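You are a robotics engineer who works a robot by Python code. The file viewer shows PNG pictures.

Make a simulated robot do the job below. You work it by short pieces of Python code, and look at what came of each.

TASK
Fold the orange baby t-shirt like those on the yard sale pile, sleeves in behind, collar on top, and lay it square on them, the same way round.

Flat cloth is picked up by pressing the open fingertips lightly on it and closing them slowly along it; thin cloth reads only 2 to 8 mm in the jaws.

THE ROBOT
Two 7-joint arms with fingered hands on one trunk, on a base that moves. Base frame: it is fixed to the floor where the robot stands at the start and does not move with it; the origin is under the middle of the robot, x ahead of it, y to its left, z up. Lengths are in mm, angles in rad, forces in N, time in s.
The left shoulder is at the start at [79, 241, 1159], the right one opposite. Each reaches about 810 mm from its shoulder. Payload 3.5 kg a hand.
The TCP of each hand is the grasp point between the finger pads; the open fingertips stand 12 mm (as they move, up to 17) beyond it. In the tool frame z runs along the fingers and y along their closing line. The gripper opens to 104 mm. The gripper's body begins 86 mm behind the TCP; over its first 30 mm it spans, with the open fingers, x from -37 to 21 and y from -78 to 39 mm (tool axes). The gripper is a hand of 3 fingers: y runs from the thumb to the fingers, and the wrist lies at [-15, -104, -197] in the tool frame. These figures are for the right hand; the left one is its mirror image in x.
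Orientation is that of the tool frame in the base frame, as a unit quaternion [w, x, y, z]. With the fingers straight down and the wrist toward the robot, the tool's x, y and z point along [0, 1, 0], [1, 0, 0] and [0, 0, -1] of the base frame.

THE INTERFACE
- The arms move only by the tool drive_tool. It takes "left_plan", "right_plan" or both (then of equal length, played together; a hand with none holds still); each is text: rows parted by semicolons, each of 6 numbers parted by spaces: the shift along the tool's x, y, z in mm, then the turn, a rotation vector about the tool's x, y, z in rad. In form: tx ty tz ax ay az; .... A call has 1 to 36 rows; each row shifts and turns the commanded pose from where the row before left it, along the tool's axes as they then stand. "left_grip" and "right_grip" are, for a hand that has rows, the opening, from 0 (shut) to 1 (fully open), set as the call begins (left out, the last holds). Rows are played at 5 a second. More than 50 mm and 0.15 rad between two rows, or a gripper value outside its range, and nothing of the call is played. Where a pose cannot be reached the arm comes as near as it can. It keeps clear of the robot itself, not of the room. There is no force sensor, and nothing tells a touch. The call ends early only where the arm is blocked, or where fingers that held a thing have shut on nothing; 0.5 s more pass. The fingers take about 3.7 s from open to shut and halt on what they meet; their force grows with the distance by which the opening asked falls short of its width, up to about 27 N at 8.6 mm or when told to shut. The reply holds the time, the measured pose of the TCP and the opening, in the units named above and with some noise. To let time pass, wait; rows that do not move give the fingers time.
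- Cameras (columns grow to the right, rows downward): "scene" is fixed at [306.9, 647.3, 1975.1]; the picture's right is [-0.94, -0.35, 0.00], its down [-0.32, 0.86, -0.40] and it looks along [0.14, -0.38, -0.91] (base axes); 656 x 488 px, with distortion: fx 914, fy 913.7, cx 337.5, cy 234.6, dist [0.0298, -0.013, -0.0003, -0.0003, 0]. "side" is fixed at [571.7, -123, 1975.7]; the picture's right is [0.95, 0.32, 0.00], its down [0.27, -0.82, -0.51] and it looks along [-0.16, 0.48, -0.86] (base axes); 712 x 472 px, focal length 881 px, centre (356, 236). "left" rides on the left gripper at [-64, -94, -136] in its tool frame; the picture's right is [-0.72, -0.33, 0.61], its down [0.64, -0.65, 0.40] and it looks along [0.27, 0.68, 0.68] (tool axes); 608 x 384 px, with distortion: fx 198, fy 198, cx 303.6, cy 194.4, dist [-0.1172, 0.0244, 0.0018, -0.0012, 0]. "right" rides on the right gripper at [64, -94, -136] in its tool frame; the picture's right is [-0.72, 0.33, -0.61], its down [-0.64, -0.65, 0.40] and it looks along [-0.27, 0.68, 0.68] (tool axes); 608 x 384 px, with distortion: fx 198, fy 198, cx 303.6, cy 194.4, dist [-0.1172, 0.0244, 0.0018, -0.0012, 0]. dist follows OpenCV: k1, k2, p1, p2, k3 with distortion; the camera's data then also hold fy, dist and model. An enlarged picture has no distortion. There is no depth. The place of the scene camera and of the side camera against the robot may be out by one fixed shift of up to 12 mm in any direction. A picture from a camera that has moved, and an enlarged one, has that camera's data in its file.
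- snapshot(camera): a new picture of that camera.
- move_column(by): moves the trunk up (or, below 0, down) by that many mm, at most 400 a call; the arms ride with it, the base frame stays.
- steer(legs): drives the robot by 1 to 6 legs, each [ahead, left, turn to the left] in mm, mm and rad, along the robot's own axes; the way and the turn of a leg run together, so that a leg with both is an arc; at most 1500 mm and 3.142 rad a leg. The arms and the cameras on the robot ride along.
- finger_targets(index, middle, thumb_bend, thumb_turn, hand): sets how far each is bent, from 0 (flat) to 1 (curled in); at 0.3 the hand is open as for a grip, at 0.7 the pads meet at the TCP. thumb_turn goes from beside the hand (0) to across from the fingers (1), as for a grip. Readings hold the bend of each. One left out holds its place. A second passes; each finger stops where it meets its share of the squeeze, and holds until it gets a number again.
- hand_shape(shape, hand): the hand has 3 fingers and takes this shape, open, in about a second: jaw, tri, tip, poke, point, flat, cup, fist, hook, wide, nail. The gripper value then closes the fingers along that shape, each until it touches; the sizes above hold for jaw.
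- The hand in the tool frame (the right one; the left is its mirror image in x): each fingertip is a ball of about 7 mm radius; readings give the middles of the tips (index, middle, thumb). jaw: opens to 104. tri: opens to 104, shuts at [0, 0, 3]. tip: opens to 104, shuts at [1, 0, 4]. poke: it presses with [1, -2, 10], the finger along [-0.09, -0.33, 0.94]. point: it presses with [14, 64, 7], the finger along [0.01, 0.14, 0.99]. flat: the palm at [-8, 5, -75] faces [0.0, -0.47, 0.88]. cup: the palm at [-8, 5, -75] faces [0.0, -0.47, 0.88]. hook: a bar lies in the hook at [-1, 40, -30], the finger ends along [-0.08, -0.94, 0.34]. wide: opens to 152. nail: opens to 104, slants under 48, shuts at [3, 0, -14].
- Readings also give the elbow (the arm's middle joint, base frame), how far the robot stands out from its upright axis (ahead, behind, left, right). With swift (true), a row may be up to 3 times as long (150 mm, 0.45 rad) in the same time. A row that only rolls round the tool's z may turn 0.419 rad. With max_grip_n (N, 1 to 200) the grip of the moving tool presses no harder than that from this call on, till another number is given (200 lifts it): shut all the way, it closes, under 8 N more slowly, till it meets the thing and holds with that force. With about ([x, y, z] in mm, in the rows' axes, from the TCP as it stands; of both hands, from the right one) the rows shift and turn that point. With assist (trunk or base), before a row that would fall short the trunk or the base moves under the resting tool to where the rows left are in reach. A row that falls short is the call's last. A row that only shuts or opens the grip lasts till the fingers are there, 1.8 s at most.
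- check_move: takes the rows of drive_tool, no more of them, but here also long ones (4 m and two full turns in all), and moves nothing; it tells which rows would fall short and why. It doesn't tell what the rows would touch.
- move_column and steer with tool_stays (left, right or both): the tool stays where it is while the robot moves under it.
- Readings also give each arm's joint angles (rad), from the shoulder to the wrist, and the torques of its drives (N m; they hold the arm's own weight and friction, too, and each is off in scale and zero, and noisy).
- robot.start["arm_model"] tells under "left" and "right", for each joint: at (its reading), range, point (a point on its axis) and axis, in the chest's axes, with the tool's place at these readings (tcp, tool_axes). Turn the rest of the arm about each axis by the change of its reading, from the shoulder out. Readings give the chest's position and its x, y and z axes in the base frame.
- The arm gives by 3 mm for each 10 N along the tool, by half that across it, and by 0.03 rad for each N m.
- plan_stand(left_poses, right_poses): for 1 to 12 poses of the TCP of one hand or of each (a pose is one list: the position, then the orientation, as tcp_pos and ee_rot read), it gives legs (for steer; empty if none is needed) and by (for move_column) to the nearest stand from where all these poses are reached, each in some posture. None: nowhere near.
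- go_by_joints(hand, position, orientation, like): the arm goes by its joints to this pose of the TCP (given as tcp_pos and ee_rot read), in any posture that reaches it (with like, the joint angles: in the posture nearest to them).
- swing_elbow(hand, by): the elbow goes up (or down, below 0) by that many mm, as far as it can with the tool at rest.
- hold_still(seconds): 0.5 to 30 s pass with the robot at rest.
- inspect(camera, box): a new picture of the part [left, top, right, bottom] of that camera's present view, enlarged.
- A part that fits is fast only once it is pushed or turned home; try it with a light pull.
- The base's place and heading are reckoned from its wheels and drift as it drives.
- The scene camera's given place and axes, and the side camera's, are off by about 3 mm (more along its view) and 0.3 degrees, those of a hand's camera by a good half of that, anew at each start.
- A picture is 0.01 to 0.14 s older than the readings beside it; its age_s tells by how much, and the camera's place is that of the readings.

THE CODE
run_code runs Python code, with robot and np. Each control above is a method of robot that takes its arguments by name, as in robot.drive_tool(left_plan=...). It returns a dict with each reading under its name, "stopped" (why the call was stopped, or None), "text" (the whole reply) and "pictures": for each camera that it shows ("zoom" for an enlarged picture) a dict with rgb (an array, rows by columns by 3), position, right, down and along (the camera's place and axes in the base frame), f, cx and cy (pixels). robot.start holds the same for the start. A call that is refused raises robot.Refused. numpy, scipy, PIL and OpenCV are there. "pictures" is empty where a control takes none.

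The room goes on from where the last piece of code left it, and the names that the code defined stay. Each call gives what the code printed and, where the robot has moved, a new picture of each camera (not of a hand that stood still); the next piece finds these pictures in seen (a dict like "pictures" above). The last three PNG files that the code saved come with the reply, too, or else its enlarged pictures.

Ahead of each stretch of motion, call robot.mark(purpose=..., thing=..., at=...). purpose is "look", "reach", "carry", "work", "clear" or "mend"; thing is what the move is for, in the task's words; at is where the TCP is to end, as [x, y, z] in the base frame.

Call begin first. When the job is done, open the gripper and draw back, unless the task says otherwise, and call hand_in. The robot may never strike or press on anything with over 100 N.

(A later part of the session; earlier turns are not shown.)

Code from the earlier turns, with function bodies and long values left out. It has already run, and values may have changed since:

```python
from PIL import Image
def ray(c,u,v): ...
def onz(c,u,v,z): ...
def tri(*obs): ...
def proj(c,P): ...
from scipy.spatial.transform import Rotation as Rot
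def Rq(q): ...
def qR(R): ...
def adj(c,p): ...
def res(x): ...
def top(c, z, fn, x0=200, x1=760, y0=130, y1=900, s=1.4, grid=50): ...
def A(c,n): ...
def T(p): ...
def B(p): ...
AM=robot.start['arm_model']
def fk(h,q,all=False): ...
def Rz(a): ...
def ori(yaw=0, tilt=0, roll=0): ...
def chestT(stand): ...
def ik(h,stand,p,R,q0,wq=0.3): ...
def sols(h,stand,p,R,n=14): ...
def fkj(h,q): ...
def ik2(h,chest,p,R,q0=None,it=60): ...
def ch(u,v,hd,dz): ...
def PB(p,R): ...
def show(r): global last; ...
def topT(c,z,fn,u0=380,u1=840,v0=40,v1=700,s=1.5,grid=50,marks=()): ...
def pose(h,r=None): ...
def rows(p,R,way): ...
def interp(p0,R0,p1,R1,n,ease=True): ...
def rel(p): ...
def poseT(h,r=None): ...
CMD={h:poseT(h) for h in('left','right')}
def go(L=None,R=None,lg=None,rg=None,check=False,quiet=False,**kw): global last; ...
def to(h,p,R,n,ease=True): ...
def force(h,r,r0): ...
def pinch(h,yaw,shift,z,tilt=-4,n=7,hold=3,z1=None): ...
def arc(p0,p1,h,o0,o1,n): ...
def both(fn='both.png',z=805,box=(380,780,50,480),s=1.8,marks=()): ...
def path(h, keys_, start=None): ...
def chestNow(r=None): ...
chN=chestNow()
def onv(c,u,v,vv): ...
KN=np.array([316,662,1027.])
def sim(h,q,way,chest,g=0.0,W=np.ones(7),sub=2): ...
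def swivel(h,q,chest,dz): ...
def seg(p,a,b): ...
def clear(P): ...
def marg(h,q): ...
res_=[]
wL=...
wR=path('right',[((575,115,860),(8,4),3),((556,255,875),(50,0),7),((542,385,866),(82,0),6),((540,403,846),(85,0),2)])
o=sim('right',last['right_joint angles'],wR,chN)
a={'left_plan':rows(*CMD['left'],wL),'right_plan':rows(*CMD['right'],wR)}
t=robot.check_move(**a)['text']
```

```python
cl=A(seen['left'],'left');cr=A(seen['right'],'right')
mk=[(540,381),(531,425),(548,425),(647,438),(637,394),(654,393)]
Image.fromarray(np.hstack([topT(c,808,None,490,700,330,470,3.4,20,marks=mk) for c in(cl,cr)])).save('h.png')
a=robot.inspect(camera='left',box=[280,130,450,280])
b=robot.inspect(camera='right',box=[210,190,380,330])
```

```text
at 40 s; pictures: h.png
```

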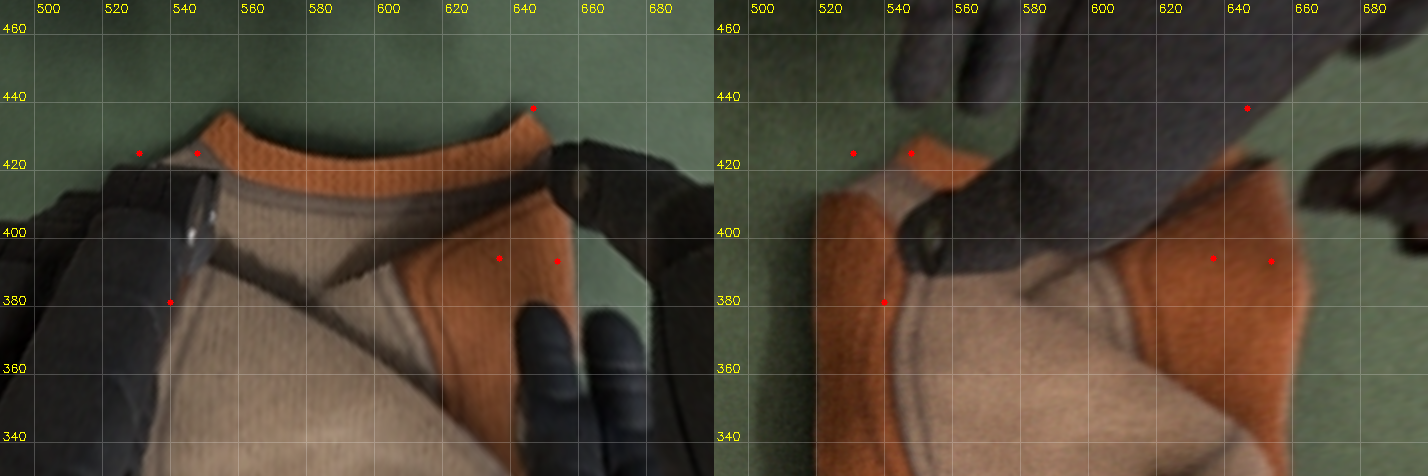

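```python
wL=path('left',[((644,416,822),(-95,4),3),((644,416,810.5),(-95,4),2)])
wR=path('right',[((537.5,406,822),(86,-4),3),((537.5,406,810.5),(86,-4),2)])
r=go(L=wL,R=wR,lg=0.34,rg=0.34)
a=robot.inspect(camera='left',box=[260,120,480,290])
b=robot.inspect(camera='right',box=[210,170,400,330])
```

```text
t 41.2 stopped None
left T [644.2 416.2 813.6] w 36.0 q [0.866, 0.476, -0.759, 0.853, 1.559, -1.377, -1.655] elb [ 400.7  553.  1077. ]
   tips [[-6.2, 24.0, 4.2], [11.3, 23.9, 3.1], [0.3, -24.9, 3.0]] bend [0.57, 0.57, 0.56, 1.0] tq [12.46, 2.69, 1.3, 1.92, -0.06, 0.3, 0.01]
right T [537.5 406.9 813.6] w 36.0 q [1.086, -0.347, -1.639, 0.747, 1.339, -0.738, -0.438] elb [ 426.3   80.6 1110. ]
   tips [[5.5, 23.1, 3.0], [-10.5, 22.8, 3.2], [-0.7, -26.0, 2.8]] bend [0.57, 0.58, 0.57, 1.0] tq [9.48, -3.41, 2.14, 1.97, 0.16, -0.11, 0.12]
chest [119.6, 227.5, 1261.7] [0.9578, 0.2741, -0.0864] base [91.9, 223.3, 0.278] [-355.0, 399.0] [570.0, 240.0, 430.0, 310.0]
   left dev [0.2 0.2 3.1] [-0.002  0.001  0.003] w 36.0 tq [12.46, 2.69, 1.3, 1.92, -0.06, 0.3, 0.01]
   right dev [0.  0.9 3.1] [-0.001 -0.001 -0.   ] w 36.0 tq [9.48, -3.41, 2.14, 1.97, 0.16, -0.11, 0.12]
at 41 s; pictures: scene, right, left, side, 121_zoom.png, 122_zoom.png
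```

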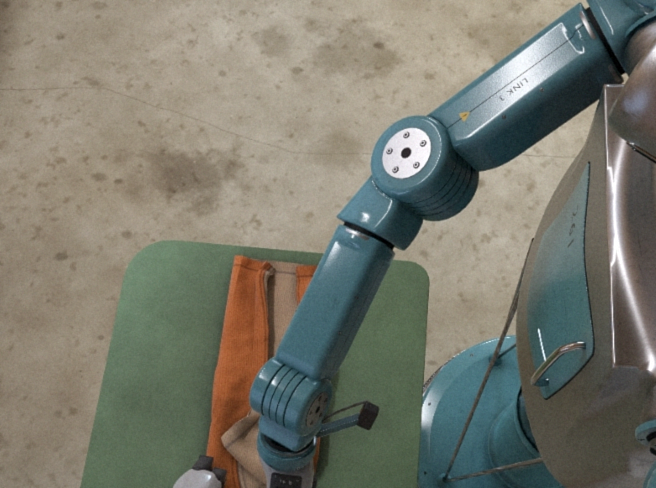

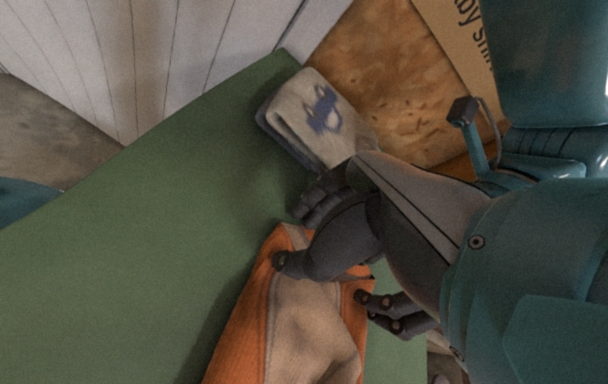

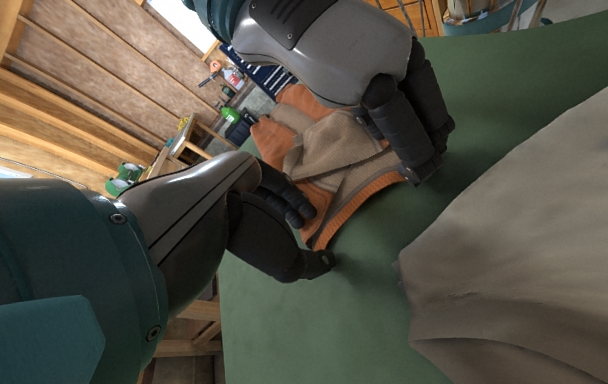

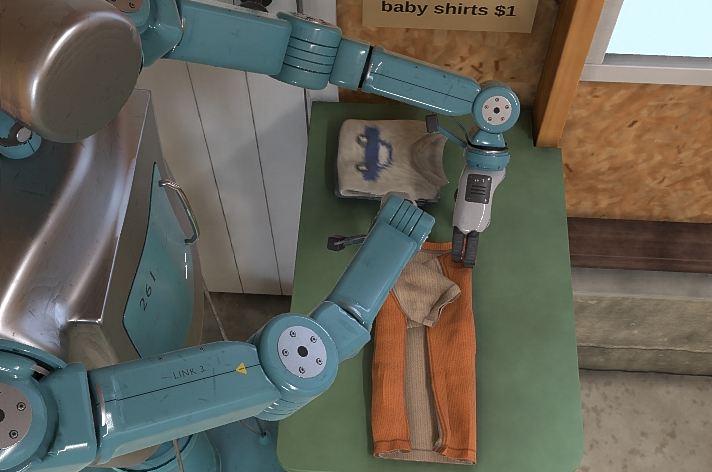

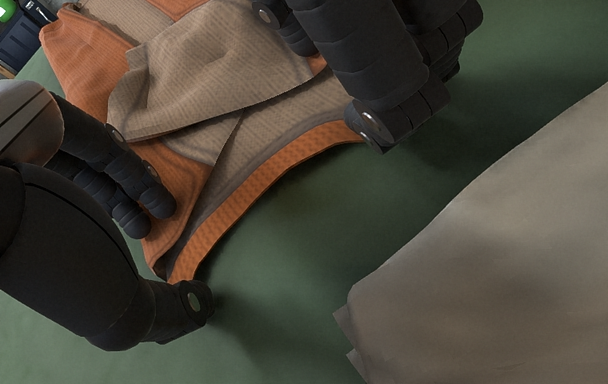

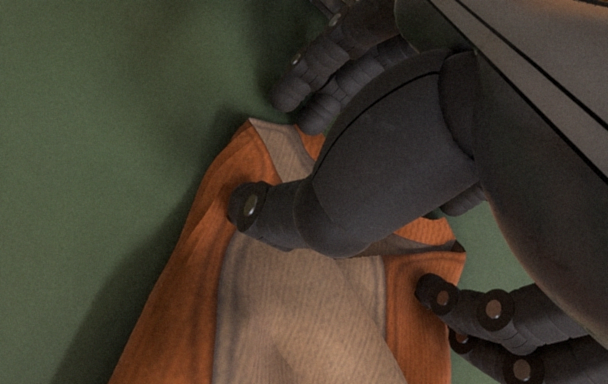

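```python
r=go(L=pinch('left',-95,20,810.5,tilt=3,n=5,hold=4),R=pinch('right',86,-18,810.5,tilt=-3,n=5,hold=4),lg=0,rg=0)
a=robot.inspect(camera='left',box=[260,120,480,290])
b=robot.inspect(camera='right',box=[210,170,400,330])
both()
```

```text
t 43.6 stopped None
left T [642.2 396.1 814.1] w 0.0 q [0.853, 0.464, -0.775, 0.925, 1.529, -1.351, -1.58] elb [ 399.6  549.2 1072. ]
   tips [[-6.8, 2.7, 4.0], [6.7, 1.1, 2.0], [-0.8, -11.4, 4.0]] bend [0.7, 0.72, 0.7, 1.0] tq [12.74, 1.82, 1.57, 1.26, -0.2, 0.39, -0.09]
right T [536.7 389.  813.8] w 0.0 q [1.075, -0.246, -1.611, 0.901, 1.258, -0.752, -0.372] elb [ 435.1   52.3 1101. ]
   tips [[7.0, 2.9, 4.3], [-13.2, 2.6, 3.0], [-1.6, -9.7, 3.0]] bend [0.7, 0.71, 0.69, 1.0] tq [8.8, -3.27, 2.34, 1.38, 0.26, -0.11, 0.03]
chest [119.4, 227.6, 1260.9] [0.9578, 0.2741, -0.0866] base [91.8, 223.3, 0.278] [-355.0, 399.0] [570.0, 240.0, 430.0, 300.0]
   left dev [-0.   0.1  3.6] [-0.004  0.001  0.003] w 0.0 tq [12.74, 1.82, 1.57, 1.26, -0.2, 0.39, -0.09]
   right dev [0.5 1.  3.3] [-0.005 -0.004 -0.   ] w 0.0 tq [8.8, -3.27, 2.34, 1.38, 0.26, -0.11, 0.03]
at 44 s; pictures: scene, right, left, side, both.png
```

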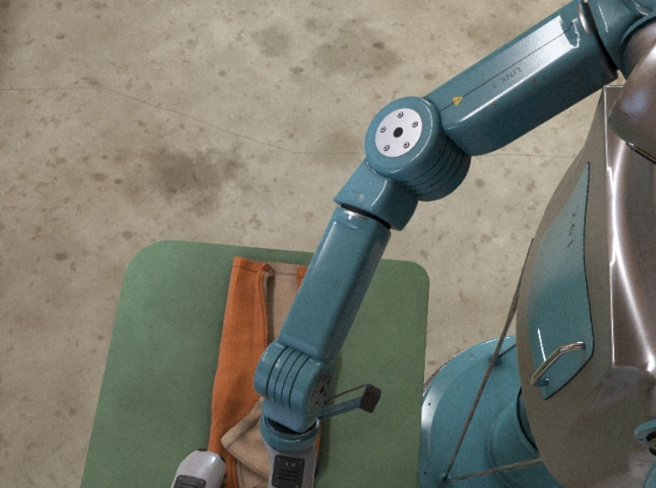

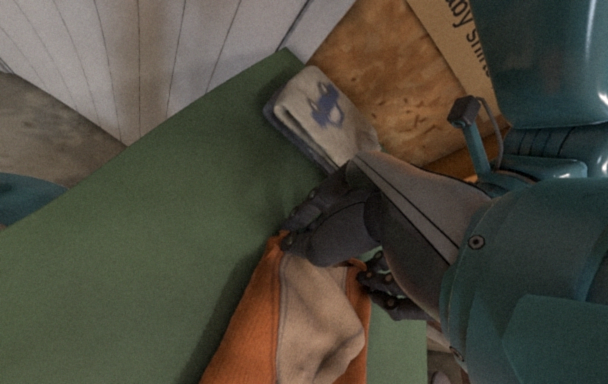

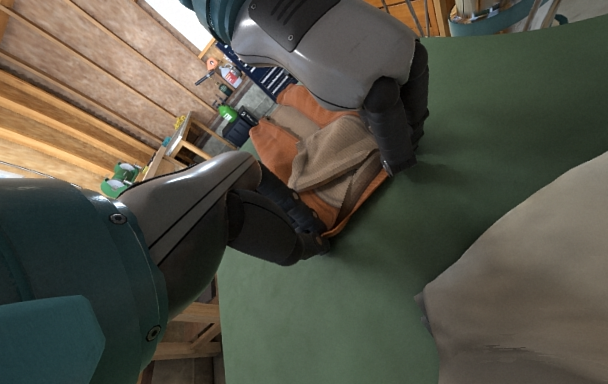

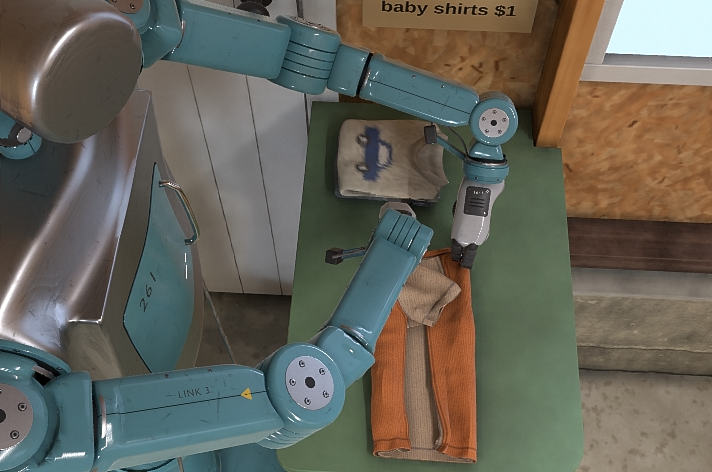

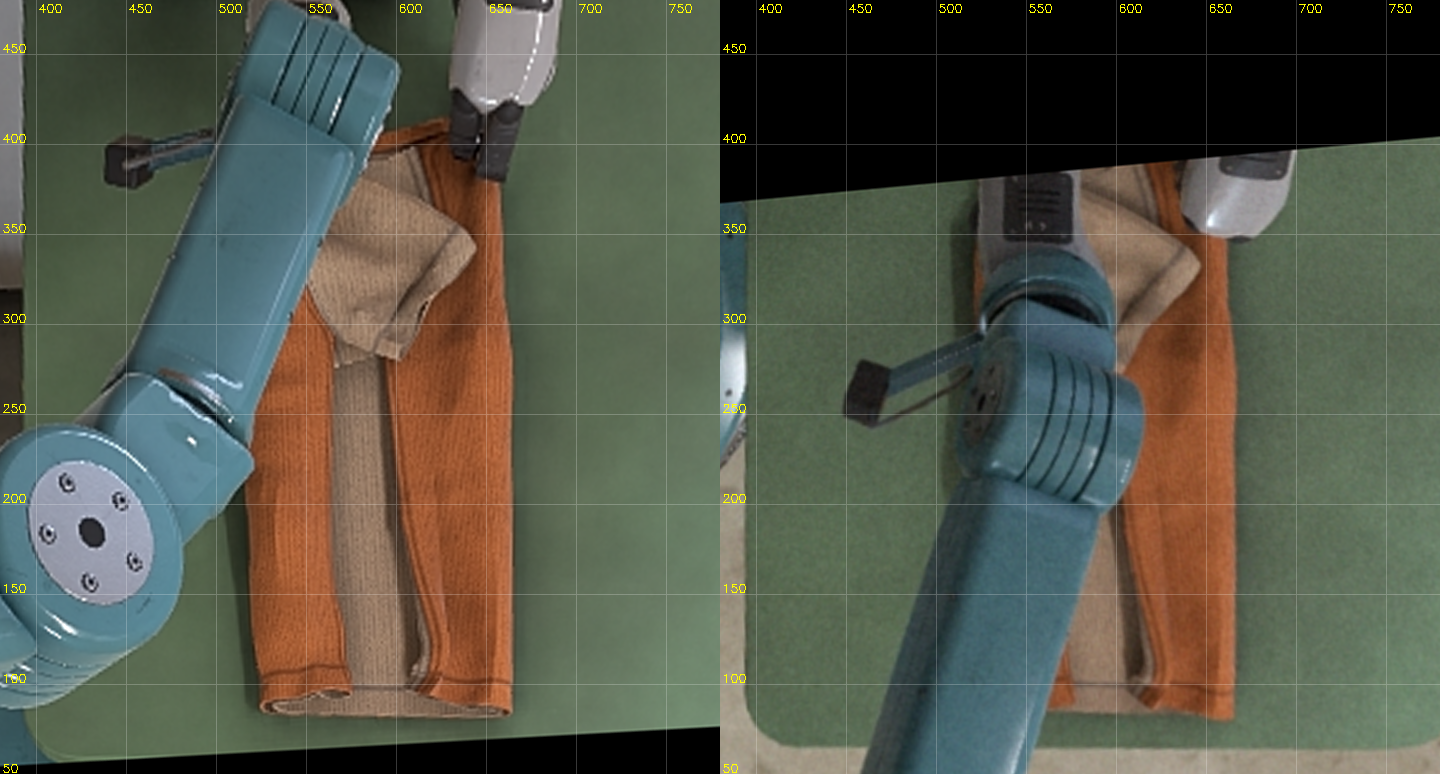

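```python
cL=arc((642.3,396,811),(645,113,838),108,(-95,3),(-82,-12),22)
cR=arc((536.2,388,811),(539,119,838),108,(86,-3),(86,15),22)
o=sim('left',last['left_joint angles'],cL,chN);print([round(clear(P)) for _,P,e in o],min(marg('left',q_) for q_,P,e in o),max(e for _,P,e in o))
a={'left_plan':rows(*CMD['left'],cL),'right_plan':rows(*CMD['right'],cR)}
t=robot.check_move(**a)['text'];print(t)
if t.startswith('every row') and min(clear(P) for _,P,e in o)>25:
    robot.mark(purpose='work',thing='orange t-shirt, fold collar end over onto the hem',at=B((645,113,838)).round().tolist())
    r=go(L=cL[:8],R=cR[:8])
    a=robot.inspect(camera='left',box=[240,100,480,330])
    b=robot.inspect(camera='right',box=[180,170,420,384])
```

```text
[53, 49, 48, 50, 53, 60, 68, 78, 90, 103, 117, 132, 147, 162, 176, 190, 203, 212, 220, 227, 233, 238] 0.22366274374462797 5.691442878088761e-13
every row is in reach
left fingertips at the last pose, as now bent (base frame): [[587.0, 276.0, 834.0], [599.0, 282.0, 836.0], [587.0, 290.0, 836.0]]
right fingertips at the last pose, as now bent (base frame): [[481.0, 259.0, 835.0], [501.0, 262.0, 836.0], [491.0, 248.0, 833.0]]
t 45.8 stopped None
left T [643.2 314.6 917.1] w 0.0 q [0.962, 0.469, -0.866, 1.356, 1.401, -1.382, -0.984] elb [ 418.1  548.3 1095. ]
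   tips [[-6.4, 2.0, 4.7], [10.2, -1.9, 1.1], [0.2, -10.8, 2.9]] bend [0.7, 0.73, 0.7, 1.0] tq [15.59, 1.46, 4.17, 2.67, 0.55, 0.43, 0.0]
right T [537.2 309.1 917.7] w 0.0 q [1.211, 0.19, -1.522, 1.581, 1.22, -0.838, -0.133] elb [ 472.4  -77.1 1130. ]
   tips [[7.0, 3.7, 4.0], [-14.3, 0.9, 3.2], [0.0, -9.3, 3.5]] bend [0.7, 0.72, 0.69, 1.0] tq [12.87, -1.73, 5.75, 2.34, 0.38, 0.44, 0.09]
chest [120.3, 228.5, 1261.0] [0.9577, 0.274, -0.0875] base [91.9, 223.3, 0.278] [-355.0, 399.0] [570.0, 240.0, 440.0, 320.0]
   left dev [ 0.1  1.3 -0. ] [-0.004  0.007  0.001] w 0.0 tq [15.59, 1.46, 4.17, 2.67, 0.55, 0.43, 0.0]
   right dev [ 0.2 -0.3  0.6] [-0.003  0.003 -0.   ] w 0.0 tq [12.87, -1.73, 5.75, 2.34, 0.38, 0.44, 0.09]
at 46 s; pictures: scene, right, left, side, 132_zoom.png, 133_zoom.png
```

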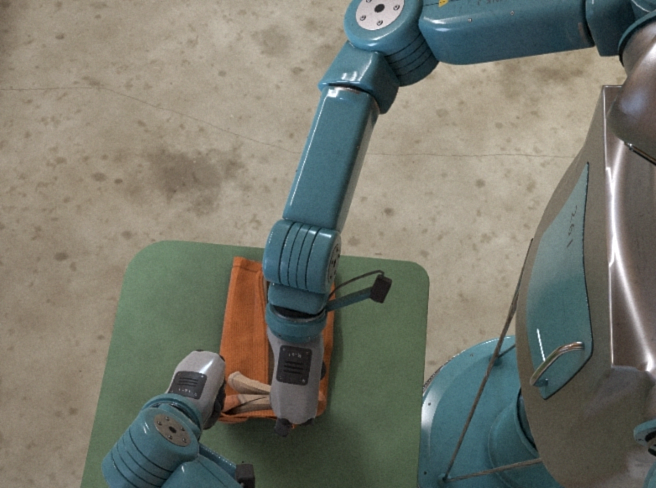

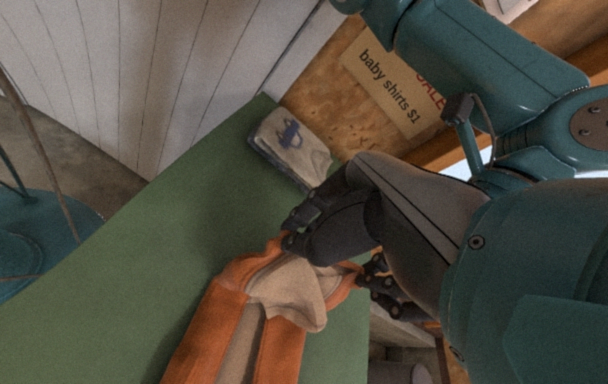

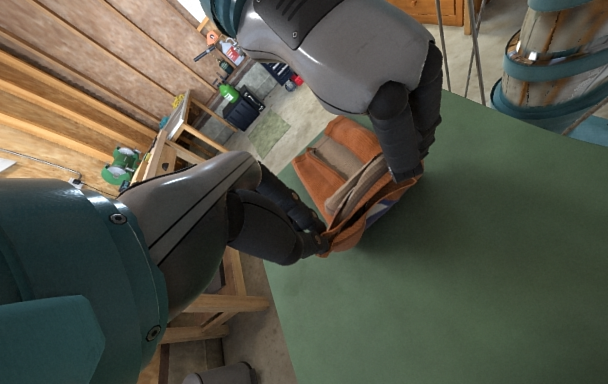

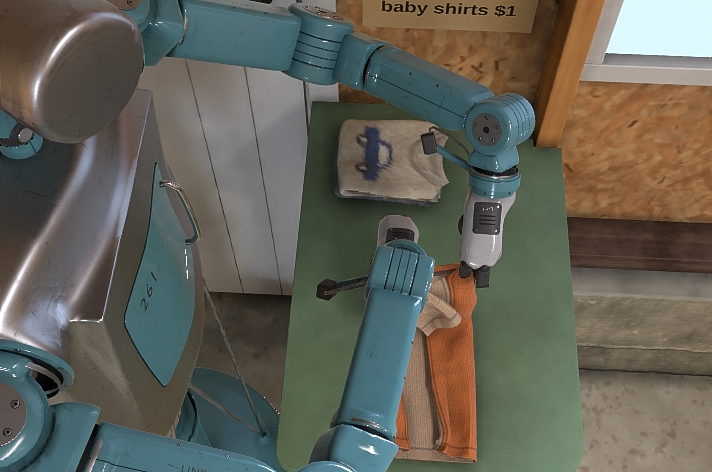

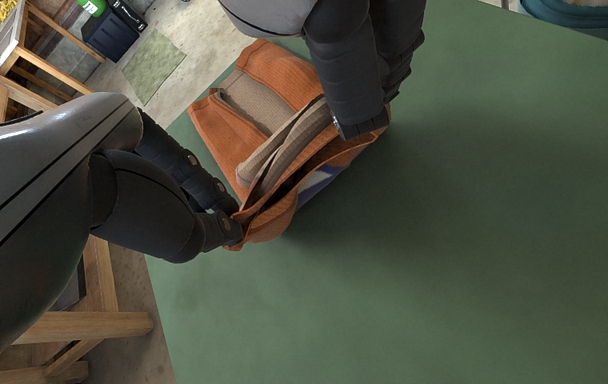

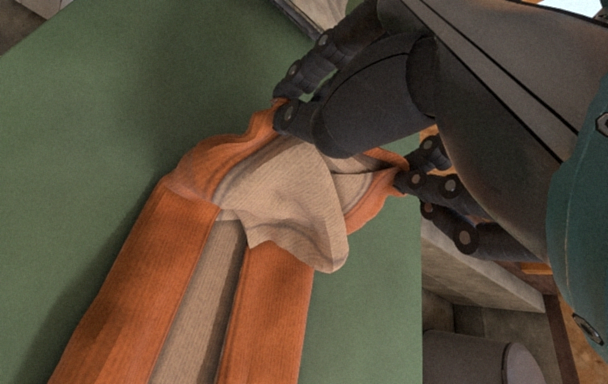

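```python
r=go(L=cL[8:],R=cR[8:])
a=robot.inspect(camera='left',box=[240,100,500,384])
b=robot.inspect(camera='right',box=[100,100,420,384])
both(box=(450,730,30,310),s=2.5,z=812)
```

```text
t 49.3 stopped None
left T [645.  113.1 837.9] w 0.0 q [1.145, -0.14, -1.342, 0.719, 1.299, -1.025, -0.696] elb [ 454.4  362.2 1120. ]
   tips [[-6.4, 2.0, 4.7], [10.2, -1.9, 1.1], [-0.2, -10.1, 3.6]] bend [0.7, 0.73, 0.7, 1.0] tq [17.12, -2.81, 2.92, 2.28, 0.14, 0.22, 0.09]
right T [538.8 119.4 838.3] w 0.0 q [0.892, 0.756, -1.396, 1.676, 1.77, -0.597, -1.045] elb [ 377.  -236.6 1097. ]
   tips [[7.0, 3.7, 4.0], [-14.3, 0.9, 3.2], [0.0, -9.3, 3.5]] bend [0.7, 0.72, 0.69, 1.0] tq [10.81, 3.7, 4.64, 2.84, 0.38, 0.31, 0.13]
chest [120.3, 228.2, 1261.2] [0.9578, 0.274, -0.0873] base [91.9, 223.3, 0.278] [-355.0, 399.0] [560.0, 240.0, 300.0, 500.0]
   left dev [ 0.   0.1 -0.1] [-0.007  0.003 -0.003] w 0.0 tq [17.12, -2.81, 2.92, 2.28, 0.14, 0.22, 0.09]
   right dev [-0.2  0.4  0.3] [0.001 0.004 0.002] w 0.0 tq [10.81, 3.7, 4.64, 2.84, 0.38, 0.31, 0.13]
at 52 s; pictures: scene, right, left, side, both.png
```

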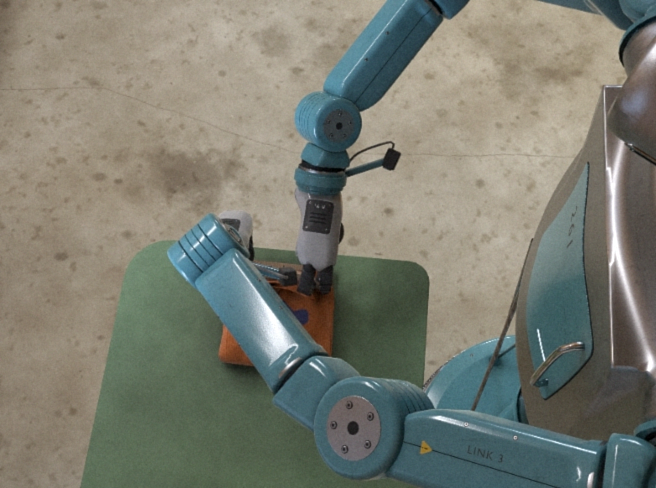

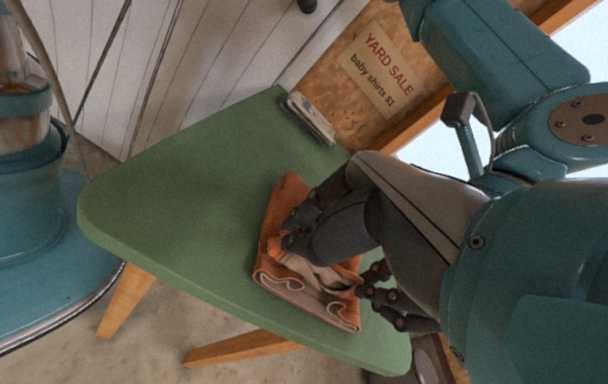

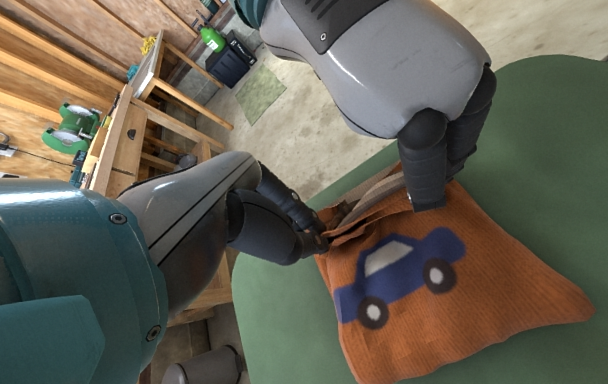

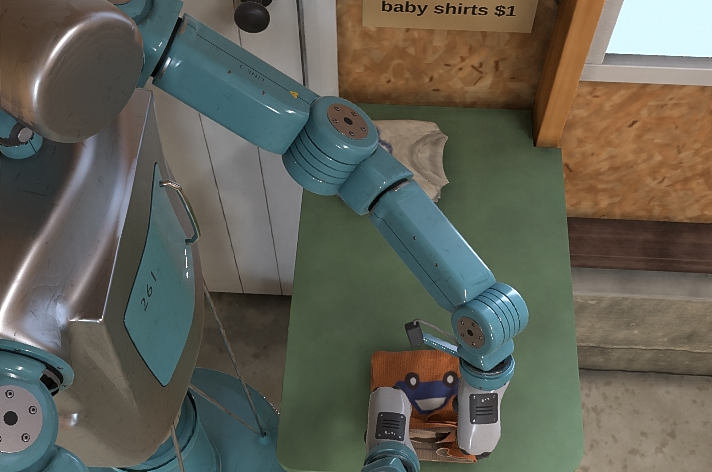

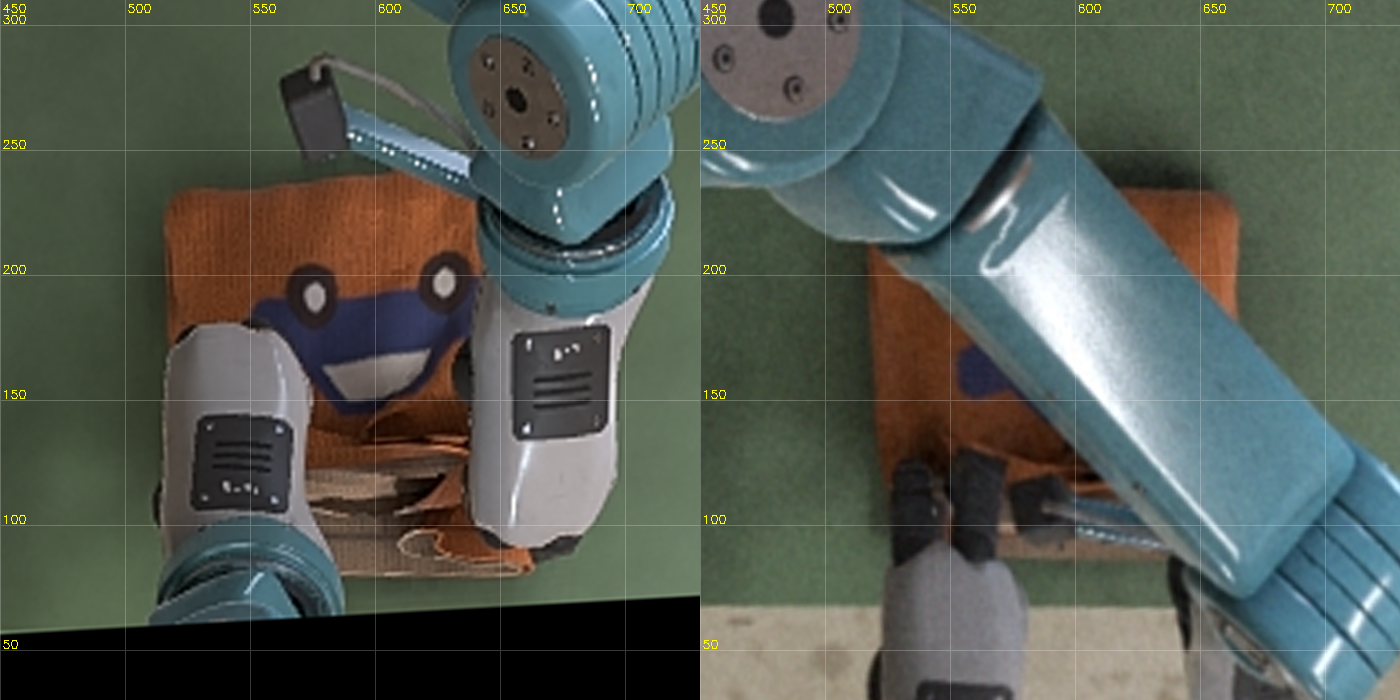

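```python
a=robot.inspect(camera='left',box=[290,150,500,330])
b=robot.inspect(camera='right',box=[230,160,400,345])
c=robot.inspect(camera='side',box=[355,335,515,472])
```

```text
at 53 s; pictures: 141_zoom.png, 142_zoom.png, 143_zoom.png
```

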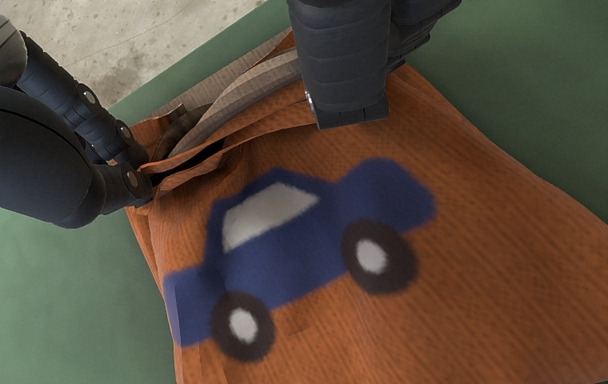

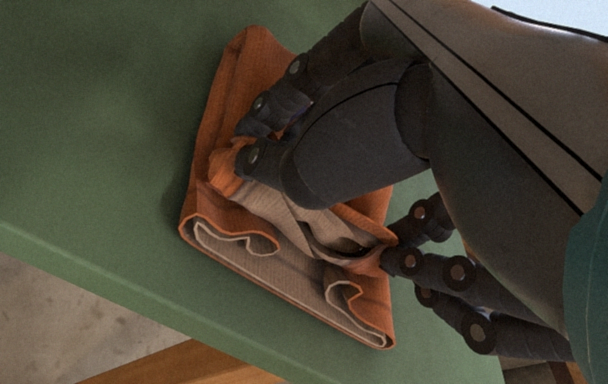

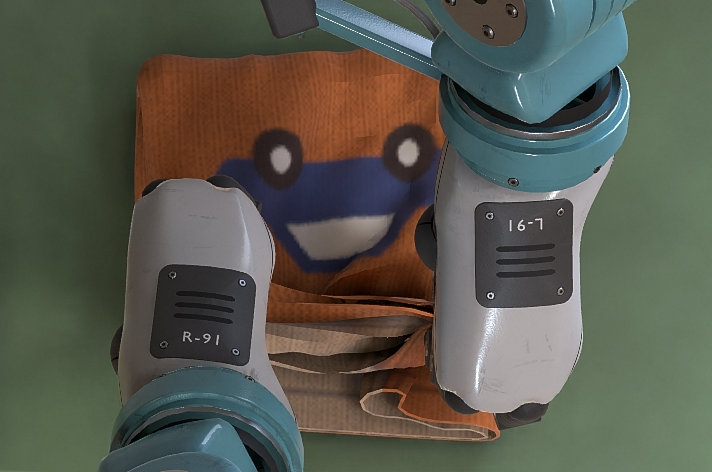

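```python
wL=path('left',[((645,124,856),(-82,-10),2),((645,143,862),(-83,-8),2),((645,146,850),(-83,-8),2),((645,139,839),(-83,-8),2)])
wR=path('right',[((539,130,856),(86,12),2),((539,150,862),(86,10),2),((539,153,850),(86,10),2),((539,146,839),(86,10),2)])
robot.mark(purpose='work',thing='orange t-shirt, even the half fold',at=B((645,139,839)).round().tolist())
r=go(L=wL,R=wR)
b=robot.inspect(camera='right',box=[200,160,400,345])
both(box=(450,730,30,310),s=2.5,z=815)
```

```text
t 55.5 stopped None
left T [645.6 139.5 839.3] w 0.0 q [1.138, 0.016, -1.375, 0.906, 1.375, -0.976, -0.702] elb [ 457.8  408.9 1113. ]
   tips [[-6.6, 3.3, 4.0], [10.2, -1.9, 1.1], [-0.2, -10.1, 3.6]] bend [0.7, 0.73, 0.7, 1.0] tq [16.4, -1.99, 3.3, 2.07, 0.22, 0.43, 0.07]
right T [539.3 146.5 839.6] w 0.0 q [0.979, 0.674, -1.478, 1.695, 1.543, -0.604, -0.757] elb [ 400.5 -215.  1102. ]
   tips [[7.0, 3.7, 4.0], [-14.3, 0.9, 3.2], [0.0, -9.3, 3.5]] bend [0.7, 0.72, 0.69, 1.0] tq [10.68, 1.75, 4.85, 2.77, 0.36, 0.33, 0.13]
chest [120.4, 228.2, 1260.8] [0.9577, 0.274, -0.0876] base [91.9, 223.3, 0.278] [-355.0, 399.0] [560.0, 240.0, 300.0, 470.0]
   left dev [0.6 0.5 0.3] [-0.003  0.001  0.001] w 0.0 tq [16.4, -1.99, 3.3, 2.07, 0.22, 0.43, 0.07]
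   right dev [0.3 0.5 0.6] [0.003 0.    0.001] w 0.0 tq [10.68, 1.75, 4.85, 2.77, 0.36, 0.33, 0.13]
at 56 s; pictures: scene, right, left, side, both.png
```

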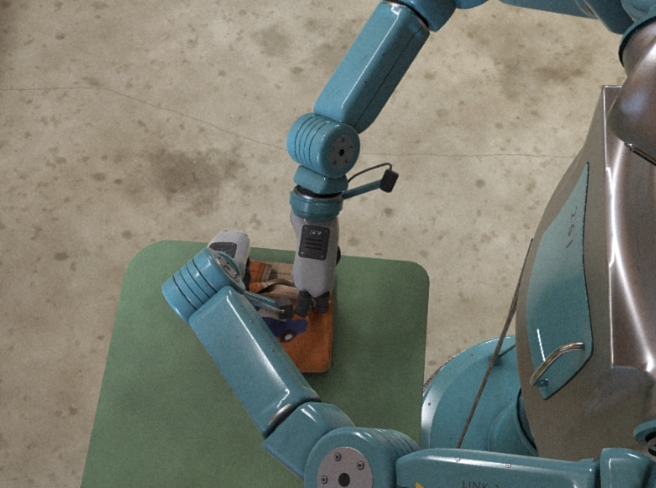

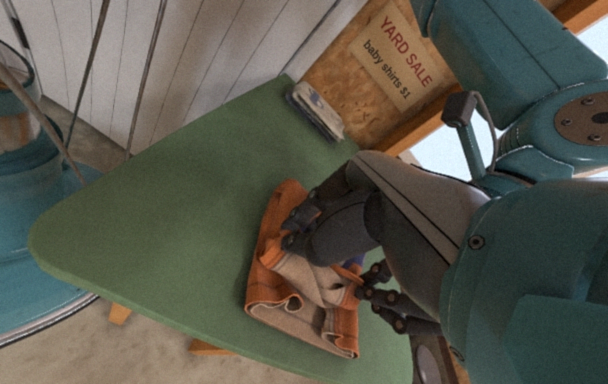

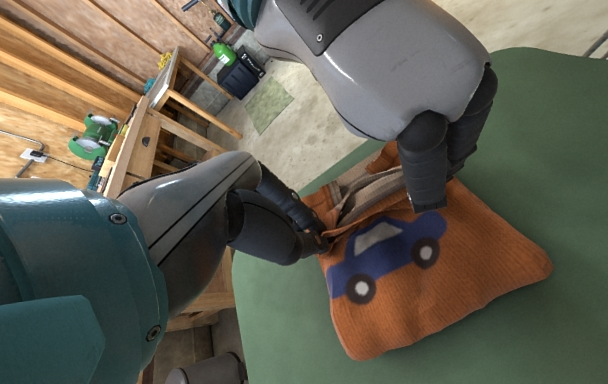

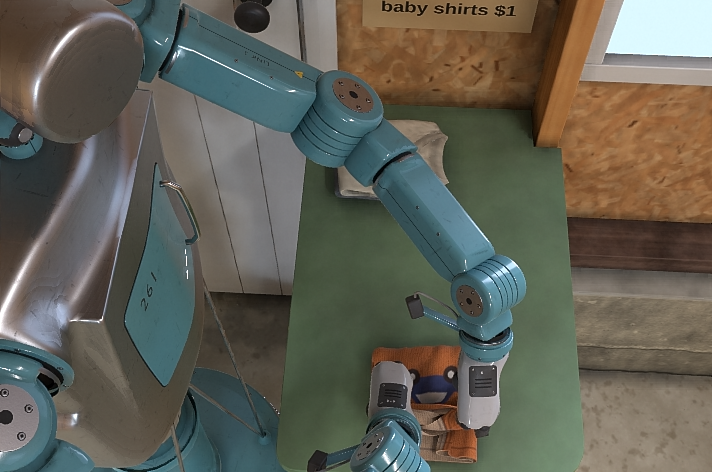

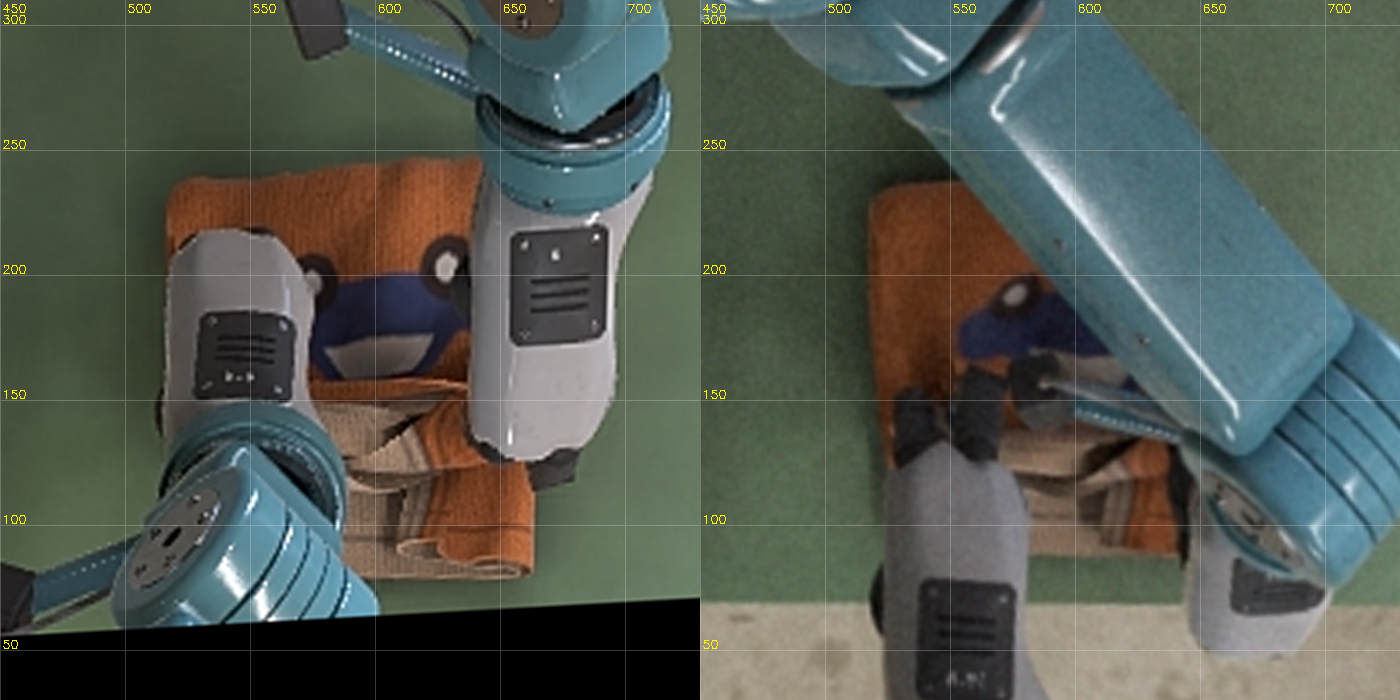

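```python
wL=path('left',[((645,125,841),(-82,-4),3),((645,92,843),(-80,3),5)])
wR=path('right',[((540,132,841),(86,5),3),((541,98,843),(84,-3),5)])
robot.mark(purpose='clear',thing='orange t-shirt, collar end',at=B((645,70,845)).round().tolist())
r=go(L=wL,R=wR,lg=0.25,rg=0.25)
b=robot.inspect(camera='right',box=[200,130,420,345])
a=robot.inspect(camera='left',box=[270,130,560,384])
both(box=(450,730,30,310),s=2.5,z=820)
```

```text
t 57.6 stopped None
left T [645.5  92.9 843.1] w 27.6 q [1.068, -0.014, -1.299, 0.894, 1.4, -0.833, -0.738] elb [ 448.1  400.2 1098. ]
   tips [[-5.5, 20.1, 3.7], [10.6, 20.2, 4.8], [-0.2, -21.8, 3.1]] bend [0.6, 0.6, 0.59, 1.0] tq [16.92, -2.68, 3.31, 2.77, 0.35, 0.44, 0.08]
right T [541.6  97.7 843.3] w 25.9 q [1.101, 0.721, -1.564, 1.775, 1.342, -0.763, -0.475] elb [ 409.7 -226.8 1130. ]
   tips [[6.9, 19.7, 4.4], [-11.2, 19.8, 4.7], [0.5, -21.0, 3.0]] bend [0.6, 0.6, 0.6, 1.0] tq [10.67, 2.22, 5.57, 2.27, 0.38, 0.49, 0.02]
chest [120.4, 228.1, 1261.2] [0.9578, 0.274, -0.0874] base [91.9, 223.3, 0.278] [-355.0, 399.0] [550.0, 240.0, 300.0, 480.0]
   left dev [0.5 0.9 0.1] [0.003 0.003 0.001] w 27.6 tq [16.92, -2.68, 3.31, 2.77, 0.35, 0.44, 0.08]
   right dev [ 0.6 -0.3  0.3] [-0.001 -0.004 -0.003] w 25.9 tq [10.67, 2.22, 5.57, 2.27, 0.38, 0.49, 0.02]
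at 58 s; pictures: scene, right, left, side, both.png
```

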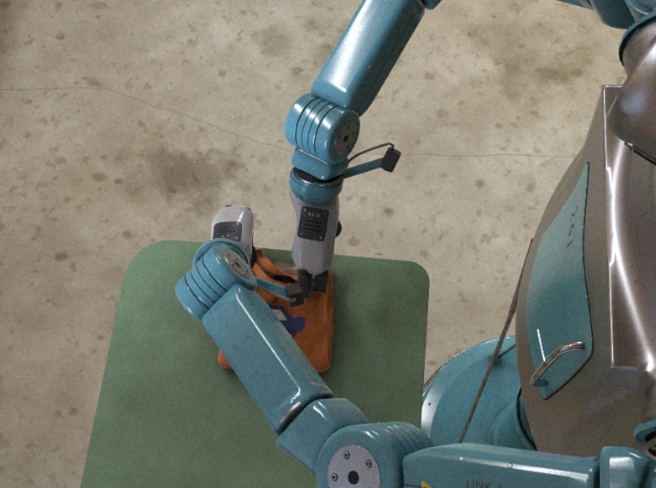

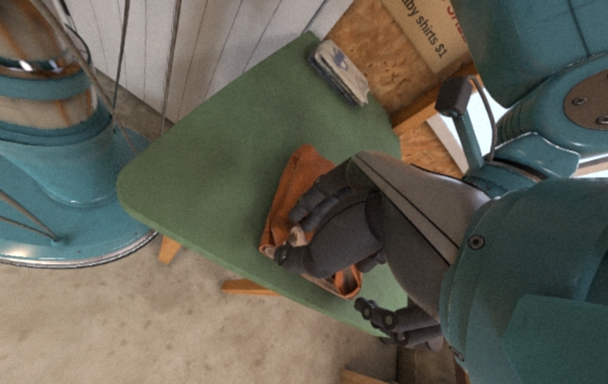

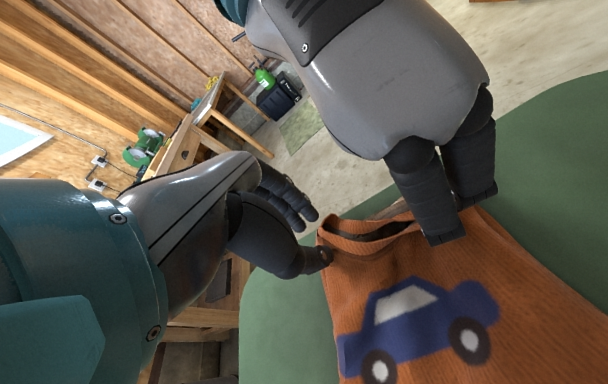

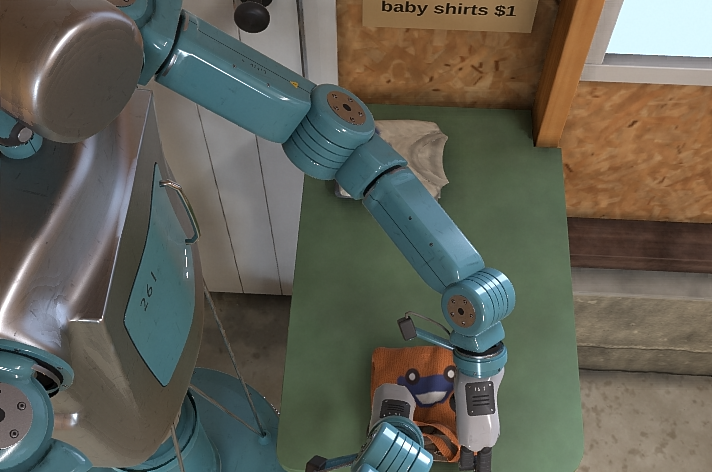

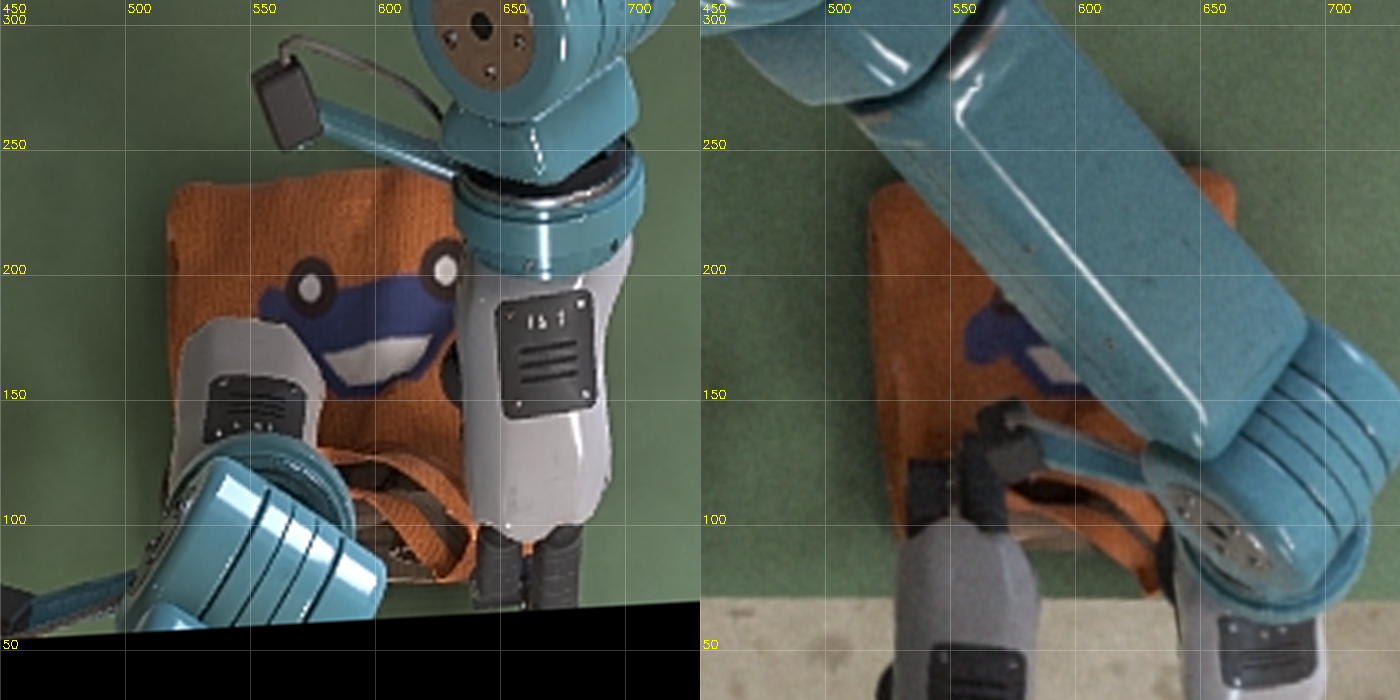

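```python
b=robot.inspect(camera='right',box=[240,190,380,310])
a=robot.inspect(camera='left',box=[300,170,510,300])
c=robot.inspect(camera='scene',box=[230,235,350,330])
```

```text
at 58 s; pictures: 155_zoom.png, 156_zoom.png, 157_zoom.png
```

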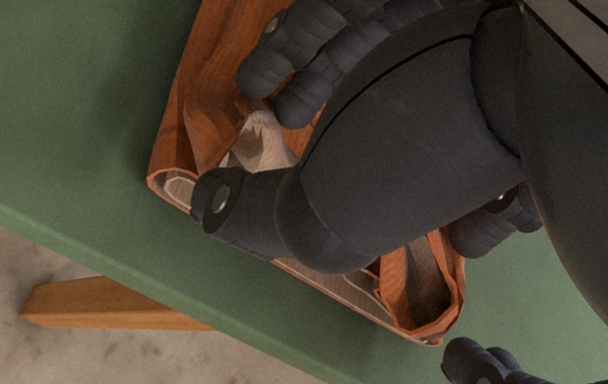

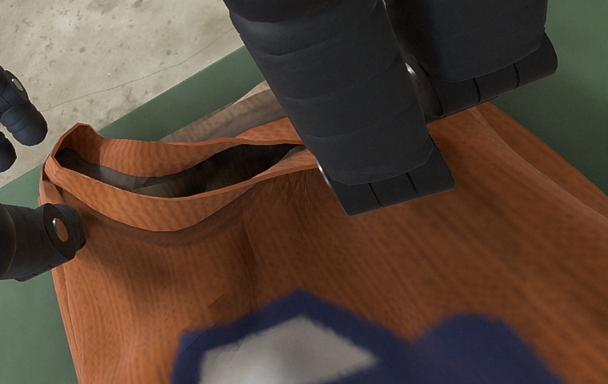

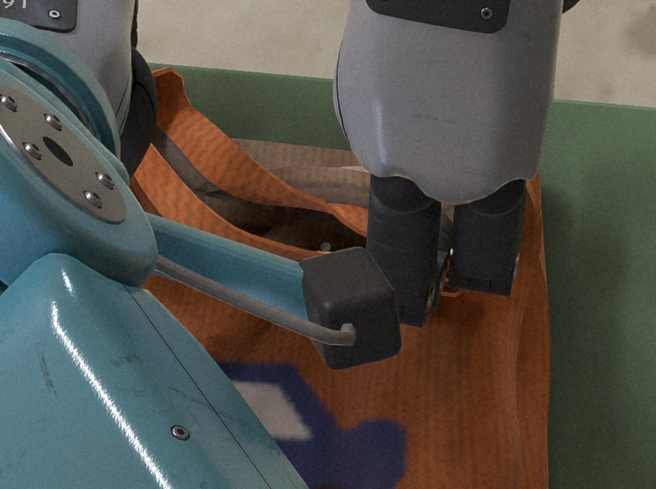

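```python
wL=path('left',[((645,72,843),(-78,3),4),((645,62,852),(-77,3),2),((645,70,875),(-76,0),3)])
wR=path('right',[((544,72,840),(83,-5),4),((545,52,842),(80,-5),2),((540,48,872),(62,0),3)])
go(L=wL,R=wR,check=True)
r=go(L=wL,R=wR)
b=robot.inspect(camera='right',box=[200,110,420,320])
a=robot.inspect(camera='left',box=[270,150,560,384])
both(box=(450,730,30,310),s=2.5,z=820)
```

```text
every row is in reach
left fingertips at the last pose, as now bent (base frame): [[609.0, 218.0, 871.0], [623.0, 226.0, 871.0], [594.0, 256.0, 872.0]]
right fingertips at the last pose, as now bent (base frame): [[507.0, 209.0, 868.0], [523.0, 206.0, 868.0], [504.0, 168.0, 869.0]]
t 60.0 stopped None
left T [645.7  71.3 874.4] w 27.6 q [1.215, -0.045, -1.489, 0.944, 1.429, -0.796, -0.459] elb [ 466.1  390.1 1132. ]
   tips [[-5.5, 20.1, 3.7], [10.6, 20.2, 4.8], [-0.2, -21.8, 3.1]] bend [0.6, 0.6, 0.59, 1.0] tq [17.14, -3.36, 4.04, 1.46, 0.32, 0.49, 0.02]
right T [540.4  48.4 871.9] w 25.9 q [1.023, 0.956, -1.471, 2.011, 1.035, -0.707, 0.037] elb [ 362.3 -279.2 1144. ]
   tips [[6.9, 19.7, 4.4], [-11.2, 19.8, 4.7], [0.5, -21.0, 3.0]] bend [0.6, 0.6, 0.6, 1.0] tq [9.01, 3.84, 5.39, 2.8, 0.03, 0.55, 0.13]
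chest [120.7, 228.2, 1260.6] [0.9577, 0.274, -0.0879] base [91.9, 223.3, 0.278] [-355.0, 399.0] [550.0, 240.0, 300.0, 540.0]
   left dev [ 0.7  1.3 -0.6] [0.    0.006 0.005] w 27.6 tq [17.14, -3.36, 4.04, 1.46, 0.32, 0.49, 0.02]
   right dev [ 0.4  0.4 -0.1] [-0.001  0.003 -0.   ] w 25.9 tq [9.01, 3.84, 5.39, 2.8, 0.03, 0.55, 0.13]
at 60 s; pictures: scene, right, left, side, both.png
```

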